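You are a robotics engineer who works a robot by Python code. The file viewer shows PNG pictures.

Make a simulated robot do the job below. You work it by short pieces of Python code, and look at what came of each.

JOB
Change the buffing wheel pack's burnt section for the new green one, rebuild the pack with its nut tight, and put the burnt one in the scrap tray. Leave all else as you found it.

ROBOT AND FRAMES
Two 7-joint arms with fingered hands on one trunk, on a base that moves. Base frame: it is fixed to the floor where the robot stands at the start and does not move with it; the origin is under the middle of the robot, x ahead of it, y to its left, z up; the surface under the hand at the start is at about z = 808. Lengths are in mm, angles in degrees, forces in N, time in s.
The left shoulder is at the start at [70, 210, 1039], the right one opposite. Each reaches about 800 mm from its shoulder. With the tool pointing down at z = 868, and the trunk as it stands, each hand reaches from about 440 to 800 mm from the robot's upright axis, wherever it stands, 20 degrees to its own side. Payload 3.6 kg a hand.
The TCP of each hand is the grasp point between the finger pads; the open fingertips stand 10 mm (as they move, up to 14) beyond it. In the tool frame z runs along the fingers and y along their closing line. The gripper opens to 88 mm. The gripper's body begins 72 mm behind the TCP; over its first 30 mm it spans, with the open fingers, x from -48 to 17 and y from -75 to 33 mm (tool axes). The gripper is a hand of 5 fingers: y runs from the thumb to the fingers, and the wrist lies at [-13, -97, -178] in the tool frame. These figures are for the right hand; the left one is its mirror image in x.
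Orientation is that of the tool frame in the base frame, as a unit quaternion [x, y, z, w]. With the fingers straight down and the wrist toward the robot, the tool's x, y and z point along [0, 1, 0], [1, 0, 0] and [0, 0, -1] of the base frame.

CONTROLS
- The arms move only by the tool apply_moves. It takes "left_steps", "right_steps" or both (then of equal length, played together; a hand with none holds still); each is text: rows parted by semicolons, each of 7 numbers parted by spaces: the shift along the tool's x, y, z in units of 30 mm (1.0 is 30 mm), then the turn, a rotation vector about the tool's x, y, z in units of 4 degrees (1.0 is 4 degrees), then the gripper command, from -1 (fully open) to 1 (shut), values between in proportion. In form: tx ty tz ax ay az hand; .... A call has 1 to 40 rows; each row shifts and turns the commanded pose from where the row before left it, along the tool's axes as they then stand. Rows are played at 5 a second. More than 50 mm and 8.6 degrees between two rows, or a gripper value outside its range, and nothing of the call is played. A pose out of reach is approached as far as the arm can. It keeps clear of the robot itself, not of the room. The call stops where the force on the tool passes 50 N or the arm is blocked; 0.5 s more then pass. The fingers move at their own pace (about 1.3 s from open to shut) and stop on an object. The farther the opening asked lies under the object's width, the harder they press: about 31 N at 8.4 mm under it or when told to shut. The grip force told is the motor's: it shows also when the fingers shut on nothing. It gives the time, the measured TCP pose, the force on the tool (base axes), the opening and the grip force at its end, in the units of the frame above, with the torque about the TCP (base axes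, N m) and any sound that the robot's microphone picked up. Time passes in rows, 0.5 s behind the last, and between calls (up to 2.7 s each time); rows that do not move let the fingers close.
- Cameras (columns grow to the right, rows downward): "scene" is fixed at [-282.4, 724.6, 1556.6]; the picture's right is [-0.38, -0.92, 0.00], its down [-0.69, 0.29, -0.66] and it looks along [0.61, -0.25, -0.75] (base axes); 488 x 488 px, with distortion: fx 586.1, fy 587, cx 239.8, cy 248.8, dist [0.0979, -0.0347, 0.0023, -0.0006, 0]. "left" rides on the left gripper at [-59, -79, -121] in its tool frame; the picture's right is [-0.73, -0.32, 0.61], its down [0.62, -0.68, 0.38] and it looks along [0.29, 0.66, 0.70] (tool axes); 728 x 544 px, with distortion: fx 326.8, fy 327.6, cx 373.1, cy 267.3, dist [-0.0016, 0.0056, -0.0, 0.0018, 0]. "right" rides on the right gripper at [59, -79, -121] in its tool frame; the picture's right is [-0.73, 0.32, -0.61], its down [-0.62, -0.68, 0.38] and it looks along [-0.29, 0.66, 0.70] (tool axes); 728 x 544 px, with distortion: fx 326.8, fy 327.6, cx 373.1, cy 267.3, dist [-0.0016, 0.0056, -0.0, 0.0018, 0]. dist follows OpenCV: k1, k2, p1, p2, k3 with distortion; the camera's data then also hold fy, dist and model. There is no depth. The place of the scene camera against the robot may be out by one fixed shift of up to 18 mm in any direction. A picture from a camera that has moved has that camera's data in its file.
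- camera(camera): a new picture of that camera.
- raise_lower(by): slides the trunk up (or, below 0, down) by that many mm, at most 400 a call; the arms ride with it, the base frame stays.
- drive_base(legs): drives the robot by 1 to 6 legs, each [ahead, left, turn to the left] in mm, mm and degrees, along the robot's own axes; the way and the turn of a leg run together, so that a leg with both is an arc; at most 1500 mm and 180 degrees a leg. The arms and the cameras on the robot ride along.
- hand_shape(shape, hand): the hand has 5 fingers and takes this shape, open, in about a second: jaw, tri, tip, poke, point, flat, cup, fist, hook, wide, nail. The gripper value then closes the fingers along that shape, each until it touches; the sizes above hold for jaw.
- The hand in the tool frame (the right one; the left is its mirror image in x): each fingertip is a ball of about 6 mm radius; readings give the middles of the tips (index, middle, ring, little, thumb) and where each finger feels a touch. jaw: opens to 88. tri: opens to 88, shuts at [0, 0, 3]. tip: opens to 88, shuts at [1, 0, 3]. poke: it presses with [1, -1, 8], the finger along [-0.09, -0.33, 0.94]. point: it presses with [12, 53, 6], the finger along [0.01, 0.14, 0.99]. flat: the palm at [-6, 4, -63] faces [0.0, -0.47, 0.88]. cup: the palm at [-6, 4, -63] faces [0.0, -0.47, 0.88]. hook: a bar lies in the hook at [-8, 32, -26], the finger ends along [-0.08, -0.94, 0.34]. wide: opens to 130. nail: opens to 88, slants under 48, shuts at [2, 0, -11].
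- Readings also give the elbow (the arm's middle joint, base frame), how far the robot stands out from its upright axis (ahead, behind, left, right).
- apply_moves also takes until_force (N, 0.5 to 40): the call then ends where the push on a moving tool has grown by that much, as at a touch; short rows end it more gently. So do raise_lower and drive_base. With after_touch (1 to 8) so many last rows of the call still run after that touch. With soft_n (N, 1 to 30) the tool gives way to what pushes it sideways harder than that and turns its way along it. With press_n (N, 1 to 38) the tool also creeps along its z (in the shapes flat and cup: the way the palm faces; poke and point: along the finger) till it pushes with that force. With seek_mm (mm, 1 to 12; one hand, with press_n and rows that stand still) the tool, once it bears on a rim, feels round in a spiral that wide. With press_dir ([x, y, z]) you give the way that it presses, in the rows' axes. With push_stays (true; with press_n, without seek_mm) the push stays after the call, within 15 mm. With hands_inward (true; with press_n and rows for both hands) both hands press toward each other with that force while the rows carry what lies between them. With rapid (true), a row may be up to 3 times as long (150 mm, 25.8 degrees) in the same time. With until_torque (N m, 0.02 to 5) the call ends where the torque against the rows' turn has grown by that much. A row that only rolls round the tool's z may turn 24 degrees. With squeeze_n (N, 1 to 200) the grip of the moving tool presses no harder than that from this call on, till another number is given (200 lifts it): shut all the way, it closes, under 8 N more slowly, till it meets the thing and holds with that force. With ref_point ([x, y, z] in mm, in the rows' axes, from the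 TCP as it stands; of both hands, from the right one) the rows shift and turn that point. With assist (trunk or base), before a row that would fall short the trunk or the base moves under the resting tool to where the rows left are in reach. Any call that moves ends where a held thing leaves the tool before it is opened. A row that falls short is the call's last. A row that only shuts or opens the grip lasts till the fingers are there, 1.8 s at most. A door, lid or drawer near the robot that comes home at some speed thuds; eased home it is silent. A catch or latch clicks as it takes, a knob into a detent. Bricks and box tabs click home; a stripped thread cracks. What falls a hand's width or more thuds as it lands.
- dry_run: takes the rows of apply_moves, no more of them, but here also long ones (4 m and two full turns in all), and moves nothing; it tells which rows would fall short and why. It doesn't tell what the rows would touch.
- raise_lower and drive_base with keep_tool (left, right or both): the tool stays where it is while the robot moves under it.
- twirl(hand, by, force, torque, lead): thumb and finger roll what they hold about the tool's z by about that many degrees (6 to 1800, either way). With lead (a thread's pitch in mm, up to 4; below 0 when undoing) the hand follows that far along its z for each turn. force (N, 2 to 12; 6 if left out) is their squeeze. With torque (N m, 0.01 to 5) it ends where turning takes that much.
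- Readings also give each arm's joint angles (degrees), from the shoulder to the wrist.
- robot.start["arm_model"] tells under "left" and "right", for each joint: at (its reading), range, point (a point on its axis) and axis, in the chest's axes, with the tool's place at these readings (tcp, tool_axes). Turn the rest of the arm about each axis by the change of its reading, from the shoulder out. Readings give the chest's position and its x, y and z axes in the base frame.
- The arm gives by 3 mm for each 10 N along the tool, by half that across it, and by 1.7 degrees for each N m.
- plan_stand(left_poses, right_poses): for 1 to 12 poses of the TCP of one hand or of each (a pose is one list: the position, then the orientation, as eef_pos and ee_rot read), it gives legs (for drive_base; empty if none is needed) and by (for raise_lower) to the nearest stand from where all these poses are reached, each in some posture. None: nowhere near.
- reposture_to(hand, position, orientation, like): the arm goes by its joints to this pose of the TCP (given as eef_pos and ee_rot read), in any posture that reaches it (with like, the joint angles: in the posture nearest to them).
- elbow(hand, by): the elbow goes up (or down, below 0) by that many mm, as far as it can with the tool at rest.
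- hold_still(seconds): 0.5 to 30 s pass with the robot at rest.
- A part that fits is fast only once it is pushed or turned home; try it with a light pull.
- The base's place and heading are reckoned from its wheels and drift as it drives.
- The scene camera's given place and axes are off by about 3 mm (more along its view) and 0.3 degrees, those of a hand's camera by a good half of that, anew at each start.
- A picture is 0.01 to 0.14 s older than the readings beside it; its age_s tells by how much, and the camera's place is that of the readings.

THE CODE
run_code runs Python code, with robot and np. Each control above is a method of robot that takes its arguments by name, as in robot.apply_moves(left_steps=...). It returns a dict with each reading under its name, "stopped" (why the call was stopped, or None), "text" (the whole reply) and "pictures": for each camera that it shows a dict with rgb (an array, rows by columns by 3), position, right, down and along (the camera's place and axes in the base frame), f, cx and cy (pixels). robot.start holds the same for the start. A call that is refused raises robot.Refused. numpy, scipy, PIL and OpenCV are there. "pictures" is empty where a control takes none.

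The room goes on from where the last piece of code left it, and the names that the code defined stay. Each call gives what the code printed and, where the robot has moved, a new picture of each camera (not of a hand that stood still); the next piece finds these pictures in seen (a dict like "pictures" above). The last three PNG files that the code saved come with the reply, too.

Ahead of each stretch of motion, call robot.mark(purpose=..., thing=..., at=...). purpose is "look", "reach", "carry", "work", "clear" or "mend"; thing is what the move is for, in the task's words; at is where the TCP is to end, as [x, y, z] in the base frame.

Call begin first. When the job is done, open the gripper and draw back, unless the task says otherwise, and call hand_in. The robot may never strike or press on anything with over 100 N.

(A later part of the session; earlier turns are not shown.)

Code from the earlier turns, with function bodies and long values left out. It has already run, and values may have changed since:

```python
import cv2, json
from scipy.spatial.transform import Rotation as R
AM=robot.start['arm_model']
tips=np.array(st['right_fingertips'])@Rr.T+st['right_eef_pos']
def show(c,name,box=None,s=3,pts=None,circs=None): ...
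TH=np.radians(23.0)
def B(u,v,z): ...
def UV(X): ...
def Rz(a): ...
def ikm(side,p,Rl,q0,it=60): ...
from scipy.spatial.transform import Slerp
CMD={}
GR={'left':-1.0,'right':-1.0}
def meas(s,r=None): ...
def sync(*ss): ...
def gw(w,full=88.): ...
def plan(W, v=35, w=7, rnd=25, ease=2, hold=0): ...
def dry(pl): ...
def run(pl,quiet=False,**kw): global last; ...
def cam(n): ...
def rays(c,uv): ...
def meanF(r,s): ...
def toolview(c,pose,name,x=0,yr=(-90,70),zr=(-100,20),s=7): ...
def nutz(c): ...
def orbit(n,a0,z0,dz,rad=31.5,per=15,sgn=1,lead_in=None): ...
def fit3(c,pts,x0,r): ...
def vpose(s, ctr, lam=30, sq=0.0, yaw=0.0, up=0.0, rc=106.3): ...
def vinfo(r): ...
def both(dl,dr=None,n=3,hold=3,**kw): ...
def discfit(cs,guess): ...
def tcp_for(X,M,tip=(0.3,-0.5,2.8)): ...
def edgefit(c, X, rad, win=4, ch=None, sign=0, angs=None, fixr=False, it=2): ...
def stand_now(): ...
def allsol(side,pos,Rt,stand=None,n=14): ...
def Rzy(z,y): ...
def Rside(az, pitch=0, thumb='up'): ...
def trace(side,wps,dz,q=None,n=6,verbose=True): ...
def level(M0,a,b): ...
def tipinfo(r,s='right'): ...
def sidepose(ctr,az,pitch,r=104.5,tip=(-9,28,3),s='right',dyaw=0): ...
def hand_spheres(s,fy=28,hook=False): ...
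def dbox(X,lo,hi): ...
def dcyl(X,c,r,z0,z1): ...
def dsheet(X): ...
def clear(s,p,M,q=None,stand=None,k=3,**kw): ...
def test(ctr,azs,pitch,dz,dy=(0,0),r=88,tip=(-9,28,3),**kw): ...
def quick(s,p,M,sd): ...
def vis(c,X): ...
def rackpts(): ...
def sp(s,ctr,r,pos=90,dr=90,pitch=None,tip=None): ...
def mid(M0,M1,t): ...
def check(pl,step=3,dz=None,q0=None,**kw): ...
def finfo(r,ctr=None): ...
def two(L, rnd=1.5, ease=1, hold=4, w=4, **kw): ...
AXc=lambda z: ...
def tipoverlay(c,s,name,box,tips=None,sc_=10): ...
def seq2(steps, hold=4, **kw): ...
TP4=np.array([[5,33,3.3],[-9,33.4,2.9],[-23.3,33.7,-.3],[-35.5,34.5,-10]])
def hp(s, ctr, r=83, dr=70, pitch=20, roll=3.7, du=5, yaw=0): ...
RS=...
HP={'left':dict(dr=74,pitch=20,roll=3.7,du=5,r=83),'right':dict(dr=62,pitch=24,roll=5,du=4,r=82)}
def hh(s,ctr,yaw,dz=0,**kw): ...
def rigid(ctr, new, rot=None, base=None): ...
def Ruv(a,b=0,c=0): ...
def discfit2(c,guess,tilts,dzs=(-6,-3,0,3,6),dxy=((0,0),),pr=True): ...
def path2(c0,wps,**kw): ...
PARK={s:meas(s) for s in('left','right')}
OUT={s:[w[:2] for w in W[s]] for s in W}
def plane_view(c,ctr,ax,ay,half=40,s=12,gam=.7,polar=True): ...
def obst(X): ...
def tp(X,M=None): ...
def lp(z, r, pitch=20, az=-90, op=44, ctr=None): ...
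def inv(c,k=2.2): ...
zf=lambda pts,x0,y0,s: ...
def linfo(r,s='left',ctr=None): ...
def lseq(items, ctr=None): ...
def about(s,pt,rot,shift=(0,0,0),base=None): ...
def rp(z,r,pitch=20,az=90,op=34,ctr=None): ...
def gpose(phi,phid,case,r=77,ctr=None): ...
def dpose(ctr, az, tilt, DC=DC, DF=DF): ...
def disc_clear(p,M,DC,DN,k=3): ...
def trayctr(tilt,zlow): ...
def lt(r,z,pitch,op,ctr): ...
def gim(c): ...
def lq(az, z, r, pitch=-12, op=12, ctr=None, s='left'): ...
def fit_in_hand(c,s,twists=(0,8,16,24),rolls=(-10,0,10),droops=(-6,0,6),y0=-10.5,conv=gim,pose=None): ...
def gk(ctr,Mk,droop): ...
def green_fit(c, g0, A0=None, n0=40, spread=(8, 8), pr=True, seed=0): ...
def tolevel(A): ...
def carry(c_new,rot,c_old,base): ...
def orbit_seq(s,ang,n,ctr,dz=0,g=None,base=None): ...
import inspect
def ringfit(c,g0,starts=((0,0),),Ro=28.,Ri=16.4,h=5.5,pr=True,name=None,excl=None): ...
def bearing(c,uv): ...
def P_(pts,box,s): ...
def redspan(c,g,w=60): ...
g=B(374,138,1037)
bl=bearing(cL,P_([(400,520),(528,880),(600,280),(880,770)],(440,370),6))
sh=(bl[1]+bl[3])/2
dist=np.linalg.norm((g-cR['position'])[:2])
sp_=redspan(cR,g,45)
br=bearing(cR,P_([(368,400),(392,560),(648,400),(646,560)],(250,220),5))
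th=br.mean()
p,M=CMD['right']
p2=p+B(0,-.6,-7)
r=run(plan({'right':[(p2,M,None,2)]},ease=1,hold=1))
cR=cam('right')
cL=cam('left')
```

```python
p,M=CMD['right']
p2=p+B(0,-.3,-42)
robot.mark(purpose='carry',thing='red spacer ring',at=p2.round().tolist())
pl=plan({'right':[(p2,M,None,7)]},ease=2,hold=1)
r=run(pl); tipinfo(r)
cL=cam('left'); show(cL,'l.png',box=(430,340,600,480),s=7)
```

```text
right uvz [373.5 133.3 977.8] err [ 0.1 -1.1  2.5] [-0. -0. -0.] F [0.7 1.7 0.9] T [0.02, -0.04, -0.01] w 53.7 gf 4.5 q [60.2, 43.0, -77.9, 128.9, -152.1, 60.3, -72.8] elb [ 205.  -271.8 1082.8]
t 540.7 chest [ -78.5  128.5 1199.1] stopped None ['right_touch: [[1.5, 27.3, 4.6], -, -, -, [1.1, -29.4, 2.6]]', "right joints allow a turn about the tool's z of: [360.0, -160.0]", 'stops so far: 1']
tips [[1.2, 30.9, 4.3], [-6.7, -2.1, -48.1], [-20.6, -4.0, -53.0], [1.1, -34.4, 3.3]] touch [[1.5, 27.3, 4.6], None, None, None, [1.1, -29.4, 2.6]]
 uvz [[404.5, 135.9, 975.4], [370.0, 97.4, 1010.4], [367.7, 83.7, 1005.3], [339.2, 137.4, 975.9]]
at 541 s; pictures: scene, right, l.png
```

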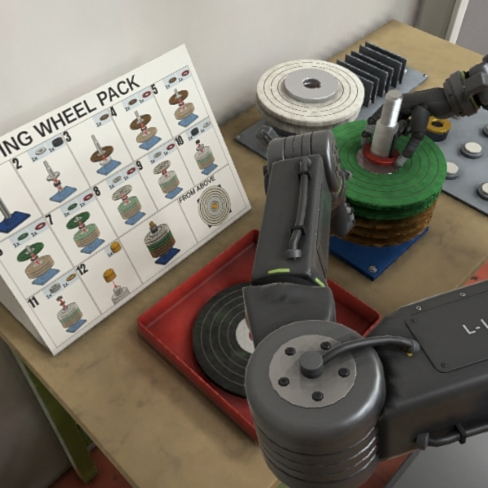

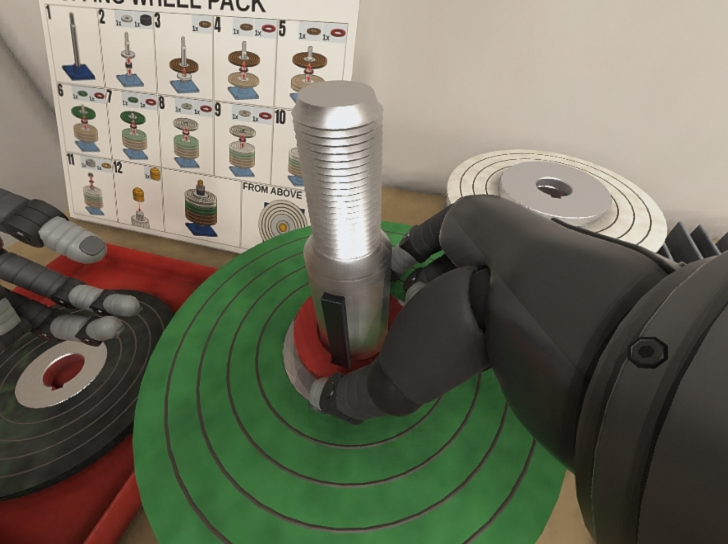

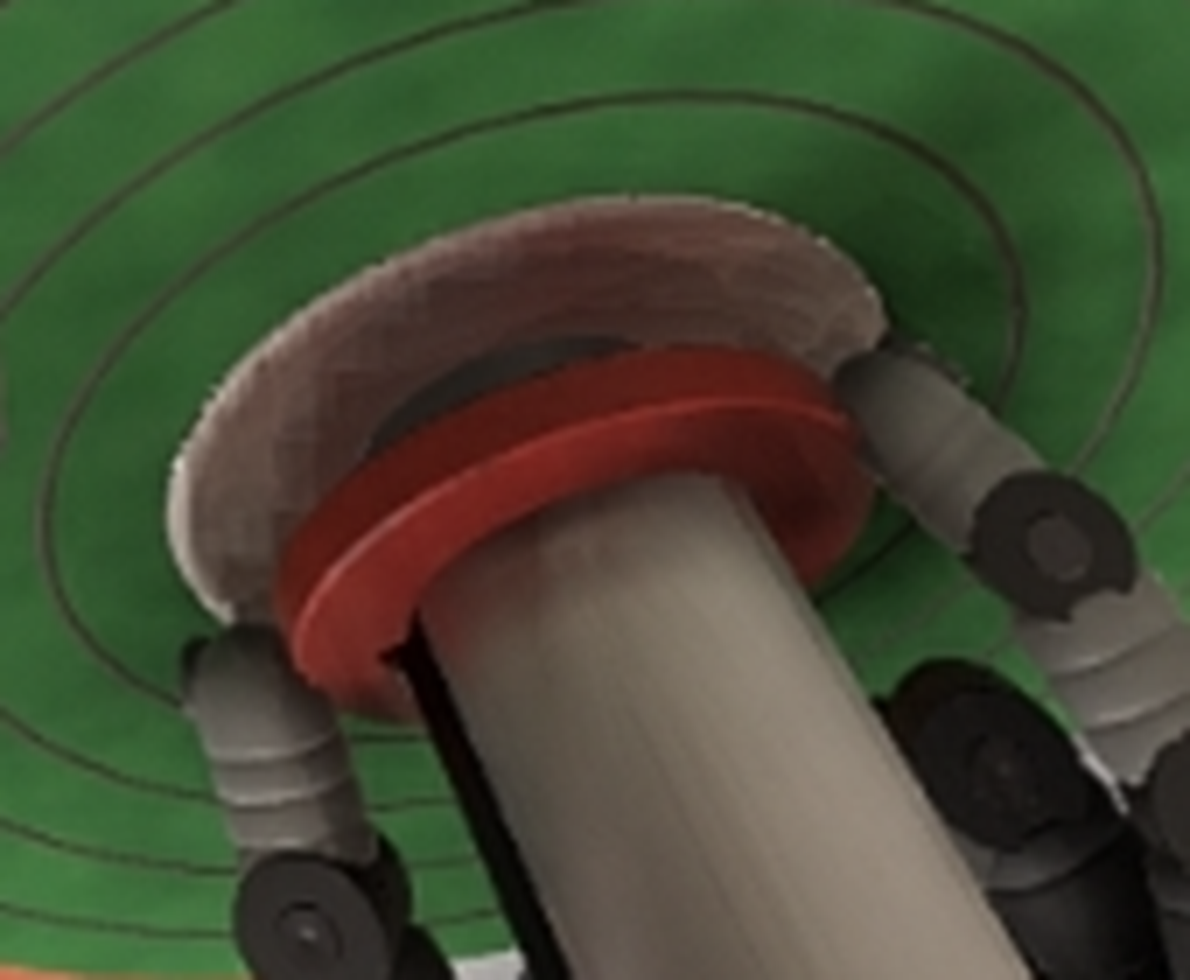

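```python
print(HP,TP4,RS); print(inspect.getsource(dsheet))
for n in ('PARK','OUT'):
    v=globals()[n]
    for s in v:
        w=v[s]
        if isinstance(w,(tuple,list)) and np.ndim(w[0])==1: print(n,s,UV(w[0]),UV(w[1].T).round(2).tolist())
        else: print(n,s,[UV(x[0]).tolist() for x in w])
CS=B(611,16.5,0)
JT=np.array([[5,33,2.],[-9,33,3],[-23,33,0],[-36,32,-15],[0,-33,2]])
def tips(s,pose,ctr=CS,T=JT):
    X=pose[0]+(T*([1,1,1] if s=='right' else [-1,1,1]))@pose[1].T; d=UV(X-ctr); return np.c_[d[:,:2],np.hypot(d[:,0],d[:,1]),X[:,2]].round(1)
for s in PARK: print(s); print(tips(s,PARK[s]))
print(AM['left']['range'],AM['right']['range'])
```

```text
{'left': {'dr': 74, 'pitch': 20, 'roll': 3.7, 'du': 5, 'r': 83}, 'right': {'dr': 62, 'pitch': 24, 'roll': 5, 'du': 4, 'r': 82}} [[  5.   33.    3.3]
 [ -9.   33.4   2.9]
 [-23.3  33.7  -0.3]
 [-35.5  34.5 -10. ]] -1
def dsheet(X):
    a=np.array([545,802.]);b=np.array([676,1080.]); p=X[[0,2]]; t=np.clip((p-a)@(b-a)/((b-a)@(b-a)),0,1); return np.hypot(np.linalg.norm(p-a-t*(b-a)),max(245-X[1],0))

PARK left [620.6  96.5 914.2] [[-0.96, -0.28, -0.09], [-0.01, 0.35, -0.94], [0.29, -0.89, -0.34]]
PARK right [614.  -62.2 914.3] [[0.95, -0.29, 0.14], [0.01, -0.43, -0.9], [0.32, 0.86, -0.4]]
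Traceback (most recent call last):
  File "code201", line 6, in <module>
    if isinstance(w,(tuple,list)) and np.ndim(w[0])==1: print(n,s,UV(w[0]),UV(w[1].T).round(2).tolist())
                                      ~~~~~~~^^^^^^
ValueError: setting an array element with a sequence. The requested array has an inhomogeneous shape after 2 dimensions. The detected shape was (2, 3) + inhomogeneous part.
at 541 s; pictures: none, as the robot has not moved
```

```python
CS=B(611,16.5,0)
JT=np.vstack([TP4,[0,-33,2]])
def tips(s,pose,ctr=CS,T=JT):
    X=pose[0]+(T*([1,1,1] if s=='right' else [-1,1,1]))@pose[1].T; d=UV(X-ctr); return np.c_[d[:,:2],np.hypot(d[:,0],d[:,1]),X[:,2]].round(1)
for s in PARK: print(s); print(tips(s,PARK[s]))
for s in OUT: print(s,[UV(x[0]).round().tolist() for x in OUT[s]])
print(AM['left']['range'],AM['right']['range'])
def hs(s,ctr,az,r=86,pitch=20,roll=3.,du=1.,skew=0):
    # jaw hand under a disc: middle fingertip at azimuth az, radius r, height ctr[2]; skew>0 swings the wrist toward the near side
    sg=1 if s=='right' else -1
    return hp(s,np.array(ctr)+[0,0,1 if roll else 0],r=r,dr=90-skew,pitch=pitch,roll=roll,du=du,yaw=az-sg*90)
for yaw in (4,8,12,16):
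  for dz in (60,90,120):
    o=[]
    for s,az in(('left',-90+yaw),('right',90+yaw)):
        P=hs(s,CS+[0,0,882],az); st=(*stand_now()[:2],dz,0); a=allsol(s,*P,stand=st,n=10)
        o.append((s[0],a[:1],clear(s,*P,q=a[0][1],stand=st,k=3,fy=33) if a else None))
    print(yaw,dz,*o,sep='\n    ')
print(tips('right',hs('right',CS+[0,0,882],90)))
```

```text
left
[[ 15.   90.   91.2 882.6]
 [  1.5  86.6  86.6 881.1]
 [-13.1  85.6  86.5 880.6]
 [-27.6  91.1  95.2 881.9]
 [ 10.5  66.6  67.5 944.4]]
right
[[  9.  -91.3  91.8 883.8]
 [ -4.4 -87.8  87.9 881.6]
 [-19.  -86.6  88.6 880.7]
 [-33.6 -91.7  97.7 882.1]
 [  3.5 -62.9  63.  943.4]]
left [[623.0, 97.0, 909.0], [612.0, 108.0, 909.0], [579.0, 118.0, 911.0], [569.0, 124.0, 923.0]]
right [[616.0, -63.0, 911.0], [608.0, -72.0, 911.0], [566.0, -80.0, 912.0], [548.0, -84.0, 923.0]]
[[-66.0, 170.0], [-23.0, 147.0], [-147.0, 147.0], [2.0, 144.0], [-164.0, 164.0], [-81.0, 81.0], [-172.0, 172.0]] [[-66.0, 170.0], [-23.0, 147.0], [-147.0, 147.0], [2.0, 144.0], [-164.0, 164.0], [-81.0, 81.0], [-172.0, 172.0]]
4
    60
    ('l', [], None)
    ('r', [], None)
4
    90
    ('l', [], None)
    ('r', [], None)
4
    120
    ('l', [], None)
    ('r', [], None)
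8
    60
    ('l', [(19, [93, 3, -113, 31, -40, 62, -66])], [('stack', 'little', 0), ('sheet', 'cam', 33), ('rack', 'little', 60)])
    ('r', [], None)
8
    90
    ('l', [(20, [89, 2, -112, 28, -41, 61, -68])], [('stack', 'little', 0), ('sheet', 'cam', 33), ('rack', 'little', 60)])
    ('r', [], None)
8
    120
    ('l', [(20, [85, 0, -110, 23, -43, 61, -72])], [('stack', 'little', 0), ('sheet', 'cam', 33), ('rack', 'little', 60)])
    ('r', [], None)
12
    60
    ('l', [(24, [94, 8, -111, 43, -46, 56, -56])], [('stack', 'little', 0), ('sheet', 'cam', 33), ('rack', 'little', 58)])
    ('r', [], None)
12
    90
    ('l', [(26, [90, 7, -109, 41, -49, 55, -58])], [('stack', 'little', 0), ('sheet', 'cam', 33), ('rack', 'little', 58)])
    ('r', [], None)
12
    120
    ('l', [(27, [86, 6, -108, 38, -50, 54, -60])], [('stack', 'little', 0), ('sheet', 'cam', 33), ('rack', 'little', 58)])
    ('r', [], None)
16
    60
    ('l', [(28, [95, 11, -109, 51, -53, 52, -47])], [('stack', 'little', 0), ('sheet', 'cam', 36), ('pack', 'palm', 52)])
    ('r', [], None)
16
    90
    ('l', [(30, [91, 11, -107, 49, -56, 51, -48])], [('stack', 'little', 0), ('sheet', 'cam', 36), ('pack', 'palm', 52)])
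    ('r', [], None)
16
    120
    ('l', [(31, [87, 10, -106, 47, -58, 50, -49])], [('stack', 'little', 0), ('sheet', 'cam', 36), ('pack', 'palm', 52)])
    ('r', [], None)
[[ 15.  -85.5  86.8 883. ]
 [  1.  -86.   86.  882. ]
 [-13.3 -89.1  90.1 882.1]
 [-25.6 -98.5 101.8 884. ]
 [  6.7 -64.1  64.5 945.1]]
at 541 s; pictures: none, as the robot has not moved
```

```python
def pz(s,ctr,az,r=88,pitch=20,skew=0,roll=0,w=34,du=-2):
    # tri pinch on the stack: ctr = middle of the stack, finger pair (at opening w) at azimuth az and radius r
    sg=1 if s=='right' else -1; M,n=Rside(sg*(90-skew),pitch); M=R.from_rotvec(n*np.radians(roll)*sg*RS).as_matrix()@M
    f=M@np.array([0,w/2+6,3.]); m=M@np.array([0,0,2.7]); off=B(du,-sg*r,0)-f; off[2]=-m[2]
    Q=Rz(az-sg*90); return np.array(ctr)+Q@off,Q@M
TRI=lambda w:np.array([[7.5,w/2+6,3],[-7.2,w/2+6,3],[-20.5,-5.7,-47],[-33,-6,-48],[0,-w/2-6,2.4]])
_hs=hand_spheres
def hand_spheres(s,fy=28,hook=False,tri=False):
    if not tri: return _hs(s,fy,hook)
    L=[('wrist',(-13,-97,-178),45),('cuff',(-13,-64,-134),42),('palm',(-15,-35,-100),36),('cam',(59,-79,-121),24),('camarm',(35,-72,-126),16)]
    L+=[('knuckle',(x,12,-70),17) for x in (3,-15,-32)]+[('mid',(x,fy+8,-25),8) for x in (7,-8)]+[('curl',(x,y,z),8) for x in(-22,-37) for y,z in((20,-35),(-4,-45))]+[('thumb',(3,-fy-8,-35),12)]
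    m=np.array([1,1,1] if s=='right' else [-1,1,1]); return [(n,np.array(p,float)*m,r) for n,p,r in L]
SC=B(611,16.5,905)
for s,az,cands in(('left',-90,[(20,16),(22,16),(22,20),(24,14)]),('right',90,[(24,18),(26,16),(26,18),(26,21)])):
    for pt,sk in cands:
        P=pz(s,SC,az,pitch=pt,skew=sk)
        for dz in (75,110):
            st=(*stand_now()[:2],dz,0); a=allsol(s,*P,stand=st,n=10)
            print(s,pt,sk,dz,UV(P[0]),a[:2],clear(s,*P,q=a[0][1],stand=st,k=3,fy=29,tri=True) if a else None)
for s in PARK: print(s,clear(s,*PARK[s],fy=33))
```

```text
left 20 16 75 [610.4  99.6 905.9] [(24, [91, 6, -110, 37, -46, 57, -55]), (22, [89, 7, -103, 37, 126, -59, 127])] [('stack', 'curl', 12), ('sheet', 'cam', 22), ('pack', 'palm', 68)]
left 20 16 110 [610.4  99.6 905.9] [(25, [86, 4, -108, 33, -48, 56, -58]), (23, [84, 5, -102, 33, 125, -57, 124])] [('stack', 'curl', 12), ('sheet', 'cam', 22), ('pack', 'palm', 68)]
left 22 16 75 [610.6  98.9 906. ] [(22, [91, 4, -112, 35, -46, 59, -55]), (21, [90, 5, -106, 35, 128, -60, 127])] [('stack', 'curl', 11), ('sheet', 'cam', 26), ('pack', 'palm', 68)]
left 22 16 110 [610.6  98.9 906. ] [(23, [86, 3, -108, 32, -50, 58, -57]), (22, [85, 3, -104, 31, 126, -59, 124])] [('stack', 'curl', 11), ('sheet', 'cam', 26), ('pack', 'palm', 68)]
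left 22 20 75 [611.  99. 906.] [(25, [92, 7, -110, 41, -52, 55, -47]), (24, [91, 7, -107, 41, 126, -56, 134])] [('stack', 'curl', 10), ('sheet', 'cam', 25), ('pack', 'palm', 63)]
left 22 20 110 [611.  99. 906.] [(26, [87, 6, -107, 38, -55, 54, -49]), (26, [86, 6, -105, 38, 123, -55, 132])] [('stack', 'curl', 10), ('sheet', 'cam', 25), ('pack', 'palm', 63)]
left 24 14 75 [610.6  98.1 906.1] [(18, [91, 1, -113, 30, -45, 63, -58]), (17, [90, 1, -107, 29, 129, -64, 123])] [('stack', 'mid', 11), ('sheet', 'cam', 32), ('pack', 'palm', 71)]
left 24 14 110 [610.6  98.1 906.1] [(18, [86, -1, -111, 23, -46, 62, -61]), (17, [85, -1, -105, 23, 127, -63, 120])] [('stack', 'mid', 11), ('sheet', 'cam', 32), ('pack', 'palm', 71)]
right 24 18 75 [611.  -65.2 906.1] [(15, [95, 27, -119, 41, -38, 65, -72]), (14, [92, 28, -111, 41, 134, -67, 110])] [('rack', 'mid', 4), ('stack', 'curl', 9), ('bench', 'mid', 72)]
right 24 18 110 [611.  -65.2 906.1] [(17, [90, 26, -117, 38, -39, 64, -74]), (15, [88, 27, -109, 38, 133, -65, 108])] [('rack', 'mid', 4), ('stack', 'curl', 9), ('bench', 'mid', 72)]
right 26 16 75 [611.  -64.4 906.2] [(13, [95, 25, -121, 37, -38, 68, -74]), (12, [93, 25, -115, 37, 137, -69, 107])] [('rack', 'mid', 5), ('stack', 'curl', 9), ('wall', 'cam', 73)]
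right 26 16 110 [611.  -64.4 906.2] [(14, [90, 24, -118, 34, -40, 66, -76]), (13, [89, 24, -112, 34, 135, -68, 105])] [('rack', 'mid', 5), ('stack', 'curl', 9), ('wall', 'cam', 73)]
right 26 18 75 [611.3 -64.5 906.2] [(15, [95, 26, -119, 40, -40, 66, -71]), (13, [94, 27, -114, 40, 135, -67, 111])] [('rack', 'mid', 5), ('stack', 'curl', 8), ('bench', 'mid', 73)]
right 26 18 110 [611.3 -64.5 906.2] [(15, [89, 26, -112, 37, 134, -65, 109])] [('rack', 'mid', 5), ('stack', 'curl', 8), ('bench', 'mid', 73)]
right 26 21 75 [611.6 -64.6 906.2] [(17, [96, 28, -119, 44, -42, 63, -66]), (16, [94, 29, -112, 44, 132, -65, 116])] [('rack', 'mid', 5), ('stack', 'curl', 7), ('bench', 'mid', 73)]
right 26 21 110 [611.6 -64.6 906.2] [(19, [91, 27, -116, 42, -44, 61, -67]), (18, [90, 28, -111, 42, 131, -63, 114])] [('rack', 'mid', 5), ('stack', 'curl', 7), ('bench', 'mid', 73)]
left [('stack', 'little', -1), ('sheet', 'cam', 28), ('rack', 'little', 56)]
right [('stack', 'little', -2), ('rack', 'little', 8), ('bench', 'little', 76)]
at 541 s; pictures: none, as the robot has not moved
```

```python
KW={'left':dict(pitch=22,skew=17),'right':dict(pitch=25,skew=19)}
def sk_(s,ctr,yaw=0,**kw): return pz(s,ctr,(90 if s=='right' else -90)+yaw,**{**KW[s],**kw})
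cp=[(SC,0),(SC+B(-3,0,25),0),(B(570,35,1000),-1),(B(500,72,1095),-2),(B(430,108,1118),-3),(B(373,138,1112),-4),(B(373,138,1050),-4),(B(373,138,992),-4)]
for dz in (80,110,150):
    print('dz',dz)
    for s,q0 in(('left',[89,7,-103,37,126,-59,127]),('right',[95,27,-119,41,-38,65,-72])):
        u0,v0,_,_=stand_now(); Rb=Rz(np.degrees(TH)); ch=B(u0,v0,1037+dz); P=sk_(s,SC)
        q=ikm(s,Rb.T@(P[0]-ch),Rb.T@P[1],np.array(q0,float),it=40)
        if q is None: print(s,'none'); continue
        W=[sk_(s,c,y) for c,y in cp]; tr=trace(s,W,dz,q=q,verbose=False)
        for w,t in zip(W,tr): print('  ',s[0],UV(w[0]).round().astype(int),t[:2],[c for c in clear(s,*w,q=t[1],stand=(u0,v0,dz,0),fy=23,tri=True,k=4) if c[0]!='stack'][:2])
```

```text
dz 80
   l [611  99 906] (22, [89, 5, -106, 36, 127, -59, 128]) [('sheet', 'cam', 26), ('pack', 'palm', 67)]
   l [608  99 931] (21, [92, 7, -106, 40, 127, -59, 131]) [('sheet', 'cam', 29), ('pack', 'knuckle', 68)]
   l [ 571  117 1001] (22, [105, 17, -111, 61, 130, -58, 139]) [('pack', 'curl', 51), ('sheet', 'cam', 63)]
   l [ 503  154 1096] (21, [122, 29, -116, 82, 136, -60, 145]) [('spindle', 'curl', 72), ('pack', 'mid', 105)]
   l [ 434  190 1119] (21, [133, 41, -119, 99, 136, -59, 149]) [('spindle', 'curl', 69), ('pack', 'mid', 125)]
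   l [ 378  220 1113] (20, [139, 51, -121, 113, 134, -60, 152]) [('spindle', 'mid', 93), ('pack', 'mid', 120)]
   l [ 378  220 1051] (18, [131, 53, -122, 118, 125, -53, 154]) [('pack', 'mid', 59), ('spindle', 'thumb', 77)]
   l [378 220 993] (16, [122, 54, -123, 120, 116, -47, 156]) [('pack', 'mid', 9), ('spindle', 'thumb', 76)]
   r [611 -65 906] (16, [95, 27, -118, 42, -41, 64, -70]) [('rack', 'mid', 10), ('bench', 'mid', 78)]
   r [608 -65 931] (15, [98, 29, -118, 45, -41, 65, -67]) [('rack', 'mid', 35), ('wall', 'cam', 81)]
   r [ 569  -46 1001] (16, [111, 36, -121, 66, -44, 63, -54]) [('rack', 'mid', 106), ('wall', 'cam', 122)]
   r [ 497   -9 1096] (16, [128, 42, -122, 86, -46, 65, -37]) [('pack', 'curl', 145), ('spindle', 'curl', 162)]
   r [ 426   27 1119] (17, [137, 46, -121, 104, -49, 62, -21]) [('spindle', 'curl', 114), ('pack', 'mid', 134)]
   r [ 368   57 1113] (19, [138, 48, -116, 118, -55, 59, -6]) [('spindle', 'mid', 90), ('pack', 'mid', 122)]
   r [ 368   57 1051] (20, [128, 50, -115, 123, -66, 54, -1]) [('pack', 'mid', 60), ('spindle', 'thumb', 71)]
   r [368  57 993] (17, [116, 52, -113, 126, -79, 52, 3]) [('pack', 'mid', 7), ('spindle', 'thumb', 70)]
dz 110
   l [611  99 906] (23, [85, 4, -104, 33, 125, -58, 126]) [('sheet', 'cam', 26), ('pack', 'palm', 67)]
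   l [608  99 931] (22, [89, 6, -105, 38, 125, -58, 129]) [('sheet', 'cam', 29), ('pack', 'knuckle', 68)]
   l [ 571  117 1001] (24, [101, 18, -110, 62, 127, -56, 139]) [('pack', 'curl', 51), ('sheet', 'cam', 63)]
   l [ 503  154 1096] (24, [119, 30, -116, 84, 133, -57, 146]) [('spindle', 'curl', 72), ('pack', 'mid', 105)]
   l [ 434  190 1119] (22, [129, 42, -119, 102, 133, -56, 150]) [('spindle', 'curl', 69), ('pack', 'mid', 125)]
   l [ 378  220 1113] (19, [135, 52, -122, 116, 130, -56, 153]) [('spindle', 'mid', 93), ('pack', 'mid', 120)]
   l [ 378  220 1051] (17, [127, 54, -123, 119, 120, -50, 155]) [('pack', 'mid', 59), ('spindle', 'thumb', 77)]
   l [378 220 993] (15, [118, 54, -123, 121, 111, -44, 157]) [('pack', 'mid', 9), ('spindle', 'thumb', 76)]
   r [611 -65 906] (18, [91, 26, -116, 39, -42, 63, -71]) [('rack', 'mid', 10), ('bench', 'mid', 78)]
   r [608 -65 931] (17, [94, 28, -117, 43, -42, 64, -69]) [('rack', 'mid', 35), ('wall', 'cam', 81)]
   r [ 569  -46 1001] (18, [107, 37, -118, 67, -48, 61, -53]) [('rack', 'mid', 106), ('wall', 'cam', 122)]
   r [ 497   -9 1096] (18, [124, 43, -120, 89, -50, 62, -35]) [('pack', 'curl', 145), ('spindle', 'curl', 162)]
   r [ 426   27 1119] (19, [132, 47, -119, 107, -54, 60, -19]) [('spindle', 'curl', 114), ('pack', 'mid', 134)]
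   r [ 368   57 1113] (21, [134, 49, -116, 121, -60, 57, -4]) [('spindle', 'mid', 90), ('pack', 'mid', 122)]
   r [ 368   57 1051] (18, [122, 52, -114, 125, -73, 53, 1]) [('pack', 'mid', 60), ('spindle', 'thumb', 71)]
   r [368  57 993] (17, [111, 52, -113, 127, -85, 50, 5]) [('pack', 'mid', 7), ('spindle', 'thumb', 70)]
dz 150
   l [611  99 906] (22, [80, 0, -99, 25, 121, -58, 121]) [('sheet', 'cam', 26), ('pack', 'palm', 67)]
   l [608  99 931] (23, [83, 4, -102, 34, 123, -57, 126]) [('sheet', 'cam', 29), ('pack', 'knuckle', 68)]
   l [ 571  117 1001] (25, [96, 18, -109, 61, 124, -53, 138]) [('pack', 'curl', 51), ('sheet', 'cam', 63)]
   l [ 503  154 1096] (25, [115, 31, -115, 86, 129, -53, 147]) [('spindle', 'curl', 72), ('pack', 'mid', 105)]
   l [ 434  190 1119] (20, [125, 43, -120, 105, 128, -52, 151]) [('spindle', 'curl', 69), ('pack', 'mid', 125)]
   l [ 378  220 1113] (18, [130, 53, -123, 118, 124, -52, 154]) [('spindle', 'mid', 93), ('pack', 'mid', 120)]
   l [ 378  220 1051] (16, [121, 54, -124, 120, 115, -46, 156]) [('pack', 'mid', 59), ('spindle', 'thumb', 77)]
   l [378 220 993] (13, [110, 54, -122, 120, 105, -42, 158]) [('pack', 'mid', 9), ('spindle', 'thumb', 76)]
   r [611 -65 906] (18, [85, 24, -115, 33, -41, 62, -75]) [('rack', 'mid', 10), ('bench', 'mid', 78)]
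   r [608 -65 931] (18, [89, 27, -116, 40, -42, 61, -72]) [('rack', 'mid', 35), ('wall', 'cam', 81)]
   r [ 569  -46 1001] (20, [101, 38, -117, 67, -50, 58, -54]) [('rack', 'mid', 106), ('wall', 'cam', 122)]
   r [ 497   -9 1096] (22, [119, 45, -119, 91, -55, 58, -34]) [('pack', 'curl', 145), ('spindle', 'curl', 162)]
   r [ 426   27 1119] (22, [125, 50, -117, 110, -61, 57, -17]) [('spindle', 'curl', 114), ('pack', 'mid', 134)]
   r [ 368   57 1113] (20, [126, 51, -114, 124, -69, 54, 0]) [('spindle', 'mid', 90), ('pack', 'mid', 122)]
   r [ 368   57 1051] (17, [114, 52, -112, 126, -82, 52, 4]) [('pack', 'mid', 60), ('spindle', 'thumb', 71)]
   r [368  57 993] (17, [102, 53, -110, 126, -94, 49, 7]) [('pack', 'mid', 7), ('spindle', 'thumb', 70)]
at 541 s; pictures: none, as the robot has not moved
```

```python
p,M=CMD['right']; p1=p+B(0,.8,-3)
robot.mark(purpose='clear',thing='red spacer ring',at=(p1+B(0,-70,45)).round().tolist())
pl={'right':[(p+B(0,.4,-1.5),M,gw(34)),(p1,M,gw(34)),(p1,M,gw(70))]}
old=CMD['right']; CMD['right']=(p1,M); GR['right']=gw(70)
pl['right']+=plan({'right':[(p1+B(0,-22,16),M,gw(70),12),(p1+B(20,-75,50),M,gw(70),20)]},rnd=15,ease=1)['right']; CMD['right']=old
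r=run(pl)
cL=cam('left'); cR=cam('right'); show(cL,'l.png',box=(430,340,600,480),s=7)
p_,M_=meas('right'); print(clear('right',p_,M_,fy=50))
```

```text
right uvz [ 394.    60.8 1024.5] err [0.6 0.6 2.2] [ 0.2  0.  -0.2] F [-1.  -0.2  0.5] T [-0.0, -0.01, -0.02] w 71.0 gf 0.0 q [67.8, 57.4, -74.7, 130.3, -134.3, 52.2, -82.7] elb [ 165.2 -323.8 1135.8]
t 544.4 chest [ -79.9  126.8 1199.1] stopped None ["right joints allow a turn about the tool's z of: [360.0, -40.0]", 'stops so far: 1']
[('pack', 'thumb', 49), ('spindle', 'thumb', 55), ('stack', 'little', 106)]
at 544 s; pictures: scene, right, l.png
```

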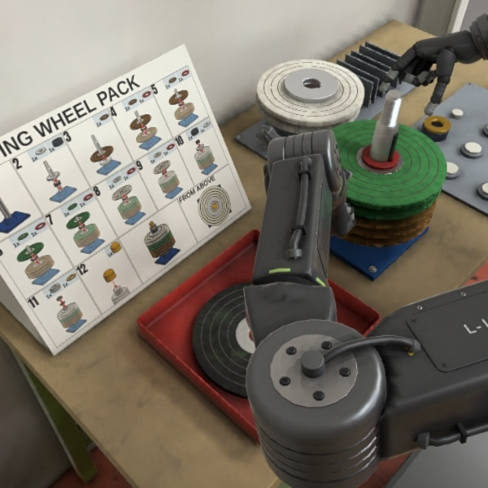

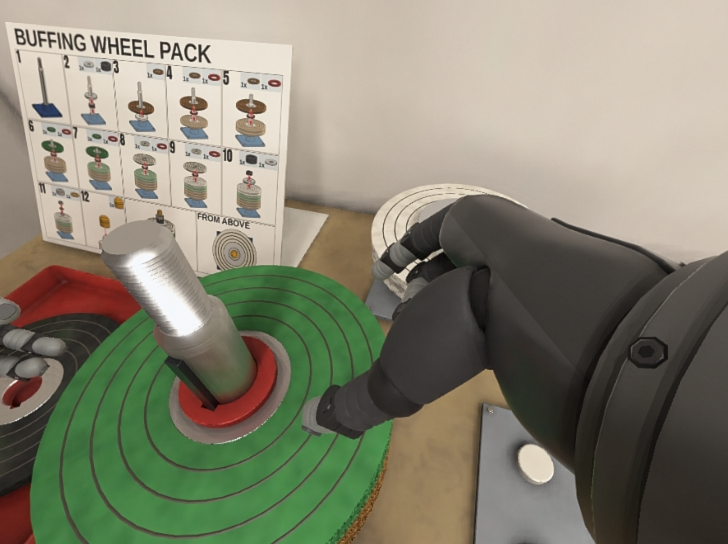

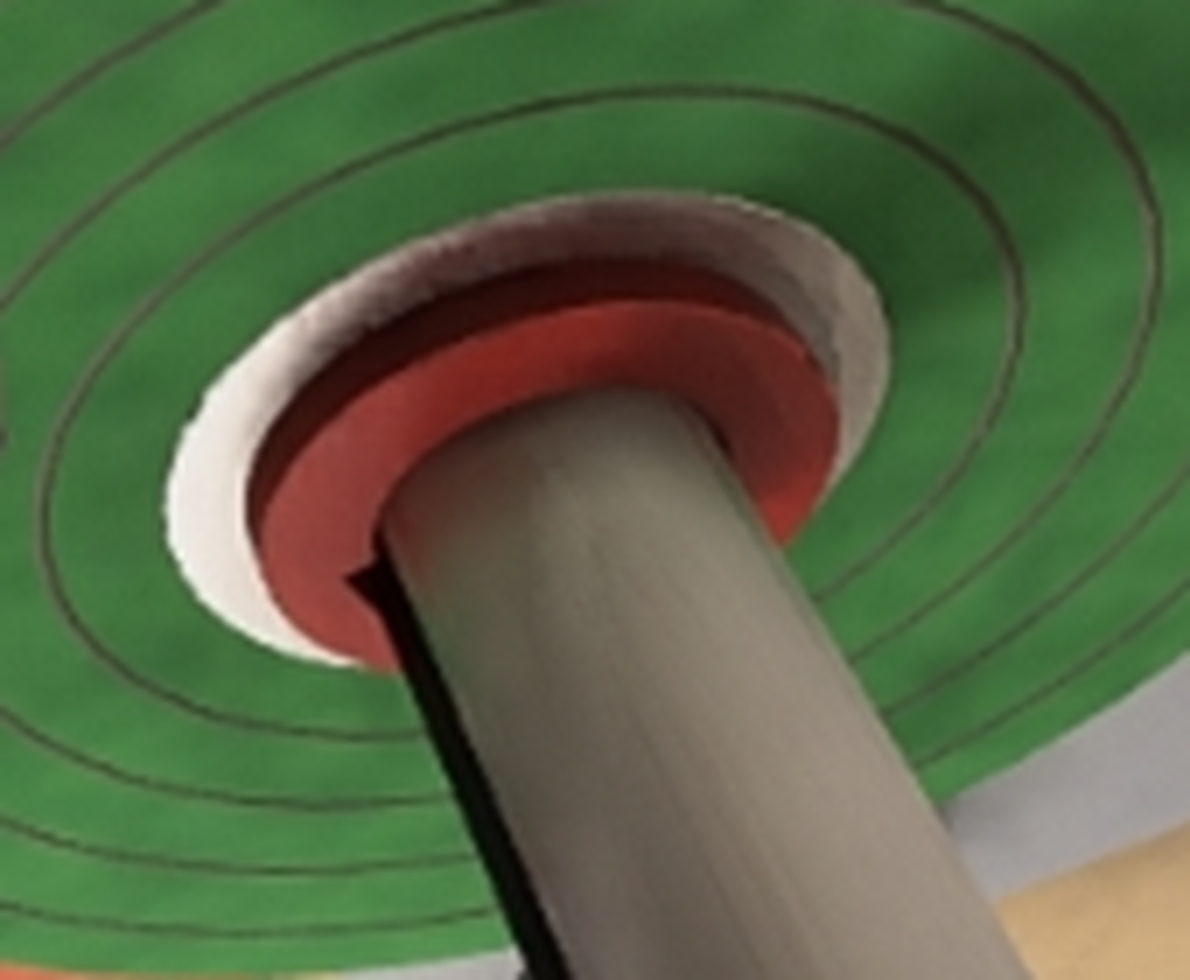

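```python
PACKTOP=966
G={s:sk_(s,SC) for s in('left','right')}
DZ=78
PREI={'left':(G['left'][0]+B(-48,20,4),G['left'][1]),'right':(G['right'][0]+B(-62,-12,4),G['right'][1])}
for s in G: print(s,tips(s,G[s],T=TRI(47)).tolist(),'\n',tips(s,PREI[s],T=TRI(47)).tolist(),clear(s,*PREI[s],fy=29,tri=True,k=4))
sync()
pl_,Ml=CMD['left']; pr_,Mr_=CMD['right']
sl=lambda A,Bm,f:Slerp([0,1],R.from_matrix(np.array([A,Bm])))(f).as_matrix()
W={'left':[(B(455,235,1003),sl(Ml,G['left'][1],.5),gw(47)),(PREI['left'][0]+B(0,0,DZ),G['left'][1],gw(47))],
   'right':[(B(465,-25,1020),sl(Mr_,G['right'][1],.5),gw(47)),(PREI['right'][0]+B(0,0,DZ),G['right'][1],gw(47))]}
plA=plan(W,v=28,w=8,rnd=60)
dry(plA); check(plA,step=2,tri=True,fy=32);
```

```text
left [[4.5, 92.5, 92.6, 877.5], [-9.6, 88.2, 88.7, 877.5], [-32.0, 116.1, 120.4, 928.9], [-44.2, 113.2, 121.5, 929.6], [3.6, 69.7, 69.8, 932.5]] 
 [[-43.5, 112.5, 120.7, 881.5], [-57.6, 108.2, 122.6, 881.5], [-80.0, 136.1, 157.8, 932.9], [-92.2, 133.2, 162.0, 933.6], [-44.4, 89.7, 100.1, 936.5]] [('pack', 'palm', 27), ('sheet', 'cam', 35), ('stack', 'thumb', 35), ('bench', 'mid', 75)]
right [[4.2, -93.0, 93.1, 878.1], [-9.7, -88.3, 88.8, 878.1], [-32.2, -112.7, 117.2, 931.2], [-44.3, -109.4, 118.0, 931.9], [5.0, -67.5, 67.7, 931.9]] 
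 [[-57.8, -105.0, 119.9, 882.1], [-71.7, -100.3, 123.3, 882.1], [-94.2, -124.7, 156.3, 935.2], [-106.3, -121.4, 161.3, 935.9], [-57.0, -79.5, 97.8, 935.9]] [('rack', 'mid', 29), ('stack', 'thumb', 33), ('bench', 'mid', 77), ('pegs', 'mid', 87)]
{'left': 15, 'right': 15} every row is in reach
left fingertips at the last pose, as now bent (base frame): [[472.0, 338.0, 962.0], [462.0, 329.0, 962.0], [429.0, 346.0, 1011.0], [418.0, 343.0, 1013.0], [480.0, 318.0, 1014.0]]
right fingertips at the last pose, as now bent (base frame): [[536.0, 129.0, 948.0], [531.0, 107.0, 1007.0], [517.0, 100.0, 1011.0], [508.0, 96.0, 1015.0], [534.0, 163.0, 1024.0]]
l [370 259 988] (23, [98, 64, -111, 118, 106, -48, 144]) [('pack', 'mid', 50), ('spindle', 'thumb', 113), ('tray', 'mid', 119)]
l [401 250 994] (28, [100, 59, -112, 112, 109, -47, 143]) [('pack', 'mid', 41), ('spindle', 'thumb', 107), ('tray', 'mid', 124)]
l [433 239 998] (28, [101, 53, -113, 105, 113, -47, 142]) [('pack', 'curl', 35), ('spindle', 'thumb', 107), ('tray', 'mid', 130)]
l [ 466  219 1000] (29, [100, 46, -112, 98, 114, -47, 143]) [('pack', 'curl', 27), ('spindle', 'curl', 98), ('tray', 'mid', 135)]
l [496 190 997] (29, [99, 38, -112, 89, 117, -46, 143]) [('pack', 'curl', 20), ('spindle', 'curl', 89), ('sheet', 'mid', 110)]
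l [530 155 993] (28, [98, 29, -113, 78, 121, -46, 142]) [('pack', 'curl', 20), ('sheet', 'cam', 90), ('spindle', 'curl', 95)]
l [557 125 989] (30, [95, 21, -111, 67, 122, -48, 141]) [('pack', 'curl', 34), ('stack', 'mid', 62), ('sheet', 'cam', 68)]
l [563 119 988] (31, [95, 19, -111, 65, 123, -49, 140]) [('pack', 'curl', 38), ('stack', 'mid', 55), ('sheet', 'cam', 65)]
r [ 405   48 1024] (15, [89, 58, -97, 127, -131, 45, -70]) [('pack', 'curl', 67), ('spindle', 'thumb', 77), ('stack', 'mid', 122)]
r [ 427   21 1022] (19, [94, 59, -103, 121, -119, 44, -65]) [('pack', 'mid', 84), ('spindle', 'thumb', 100), ('stack', 'mid', 106)]
r [ 449   -4 1020] (25, [97, 58, -104, 114, -106, 45, -63]) [('stack', 'mid', 94), ('pack', 'thumb', 100), ('spindle', 'thumb', 129)]
r [ 473  -26 1015] (33, [98, 57, -106, 106, -94, 47, -61]) [('stack', 'mid', 83), ('pack', 'thumb', 118), ('rack', 'mid', 149)]
r [ 497  -45 1008] (32, [99, 53, -109, 96, -81, 49, -59]) [('stack', 'mid', 72), ('rack', 'mid', 128), ('pack', 'curl', 137)]
r [523 -61 998] (28, [99, 49, -111, 84, -67, 52, -58]) [('stack', 'mid', 61), ('rack', 'mid', 108), ('pack', 'curl', 150)]
r [545 -74 990] (24, [99, 44, -114, 73, -56, 56, -57]) [('stack', 'mid', 56), ('rack', 'mid', 93), ('wall', 'cam', 146)]
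r [549 -77 988] (24, [99, 43, -116, 70, -53, 57, -57]) [('stack', 'mid', 55), ('rack', 'mid', 90), ('wall', 'cam', 140)]
at 544 s; pictures: scene
```

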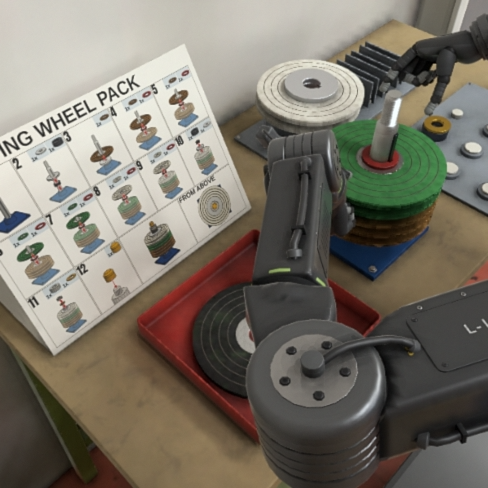

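```python
robot.mark(purpose='reach',thing='white sections with flange',at=G['right'][0].round().tolist())
last=robot.hand_shape(shape='tri',hand='right'); GR['right']=-1.
for s in KW: KW[s]['r']=86
G={s:sk_(s,SC) for s in('left','right')}
W['left'][0]=(B(460,238,1010),)+W['left'][0][1:]
plA=plan(W,v=28,w=8,rnd=60)
r=run(plA)
cL=cam('left'); cR=cam('right')
for c in (cL,cR): discfit2(c,B(611,16.5,922),[(0,0)],dzs=(-2,0,2))
for s in G: p_,M_=meas(s); print(s,clear(s,p_-B(0,0,DZ),M_,fy=29,tri=True,k=4), tips(s,(p_-B(0,0,DZ),M_),T=np.array(r[s+'_fingertips'])*([1,1,1] if s=='right' else [-1,1,1])).tolist())
```

```text
left uvz [560.5 117.1 989. ] err [-2.2 -1.8  1. ] [ 0.  -0.  -0.3] F [ 0.2  0.3 -0.6] T [0.01, -0.02, -0.02] w 45.9 gf 0.0 q [81.8, 21.2, -85.2, 66.4, 98.3, -61.6, 147.3] elb [ 281.7  420.3 1162. ]
right uvz [548.6 -78.6 987.9] err [-0.7 -1.7 -0.2] [ 0.   0.1 -0.4] F [0.1 0.7 0.4] T [-0.02, -0.0, 0.01] w 47.0 gf 0.0 q [76.4, 46.0, -75.6, 72.2, -79.7, 72.2, -48.7] elb [ 219.  -284.1 1149.3]
t 549.9 chest [ -76.7  124.8 1197.6] stopped None ["left joints allow a turn about the tool's z of: [190.0, -40.0]", "right joints allow a turn about the tool's z of: [20.0, -180.0]", 'stops so far: 1']
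ctr [609.9  17.  922.4] tilt(u,v) [-0. -0.] 0.07 [234]
ctr [610.1  15.8 919.3] tilt(u,v) [0.  0.1] 0.08 [243]
left [('pack', 'palm', 25), ('stack', 'thumb', 35), ('sheet', 'cam', 38), ('bench', 'mid', 76)] [[-45.7, 110.1, 119.2, 883.1], [-58.8, 106.3, 121.5, 882.8], [-82.2, 133.8, 157.0, 933.6], [-94.0, 135.5, 164.9, 935.9], [-46.5, 87.8, 99.4, 937.7]]
right [('rack', 'mid', 30), ('stack', 'thumb', 34), ('bench', 'mid', 76), ('pegs', 'mid', 86)] [[-58.3, -105.4, 120.4, 881.6], [-73.5, -101.4, 125.2, 881.5], [-94.9, -124.8, 156.8, 934.7], [-105.1, -126.9, 164.8, 937.8], [-57.2, -80.6, 98.8, 935.9]]
at 550 s; pictures: scene, right, left
```

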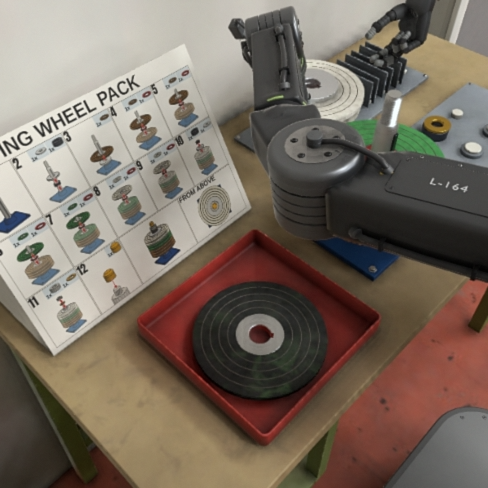

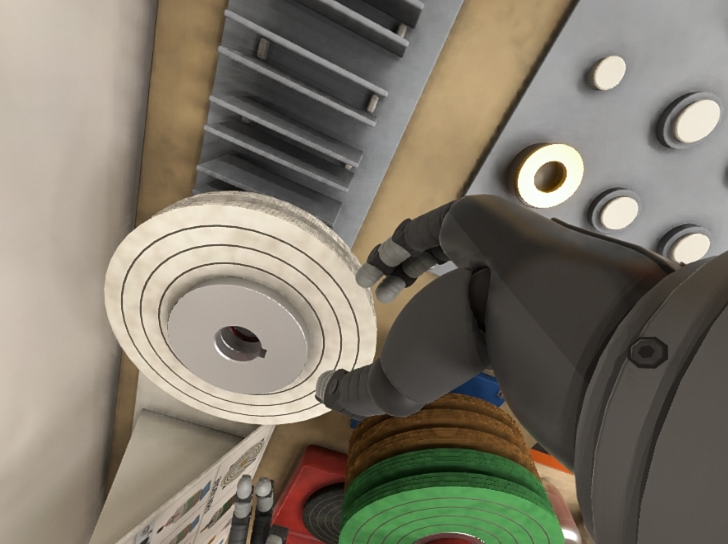

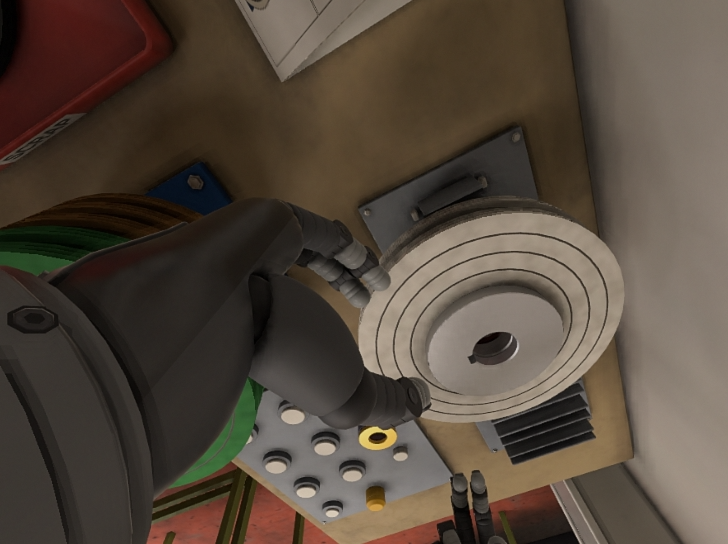

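```python
last=robot.raise_lower(by=-DZ); sync(); finfo(last,CS); print(UV(last['chest position']))
cL=cam('left'); cR=cam('right')
for c in (cL,cR): discfit2(c,B(610,16.5,921),[(0,0)],dzs=(-2,0,2))
show(cL,'l.png',box=(300,150,700,450),s=3); show(cR,'r.png',box=(50,150,450,450),s=3)
```

```text
left err [0. 0. 0.] F [-0.2  0.4  0.2] T [0.0, 0.01, 0.04] w 45.9 gf 0.1
   r [118.8 120.9 156.4 164.2  98.8] z [884.3 884.  934.8 937.1 938.9] tool [[-7.3, 28.8, 3.3], [6.4, 29.1, 3.3], [20.9, -5.7, -46.4]]
right err [0. 0. 0.] F [ 0.4 -0.3  0.7] T [0.02, -0.03, 0.0] w 47.0 gf 0.0
   r [120.5 125.3 156.9 164.9  98.9] z [882.6 882.5 935.7 938.8 936.9] tool [[7.4, 29.2, 4.4], [-8.3, 29.8, 3.3], [-20.9, -6.0, -45.6]]
sumF [0.3 0.1 0.9] t 551.4 None []
[ -77.4  125.4 1121.6]
ctr [610.   16.4 923.2] tilt(u,v) [ 0. -0.] 0.06 [217]
ctr [610.6  16.2 920.7] tilt(u,v) [-0.1  0.1] 0.07 [236]
at 551 s; pictures: scene, right, left, l.png, r.png
```

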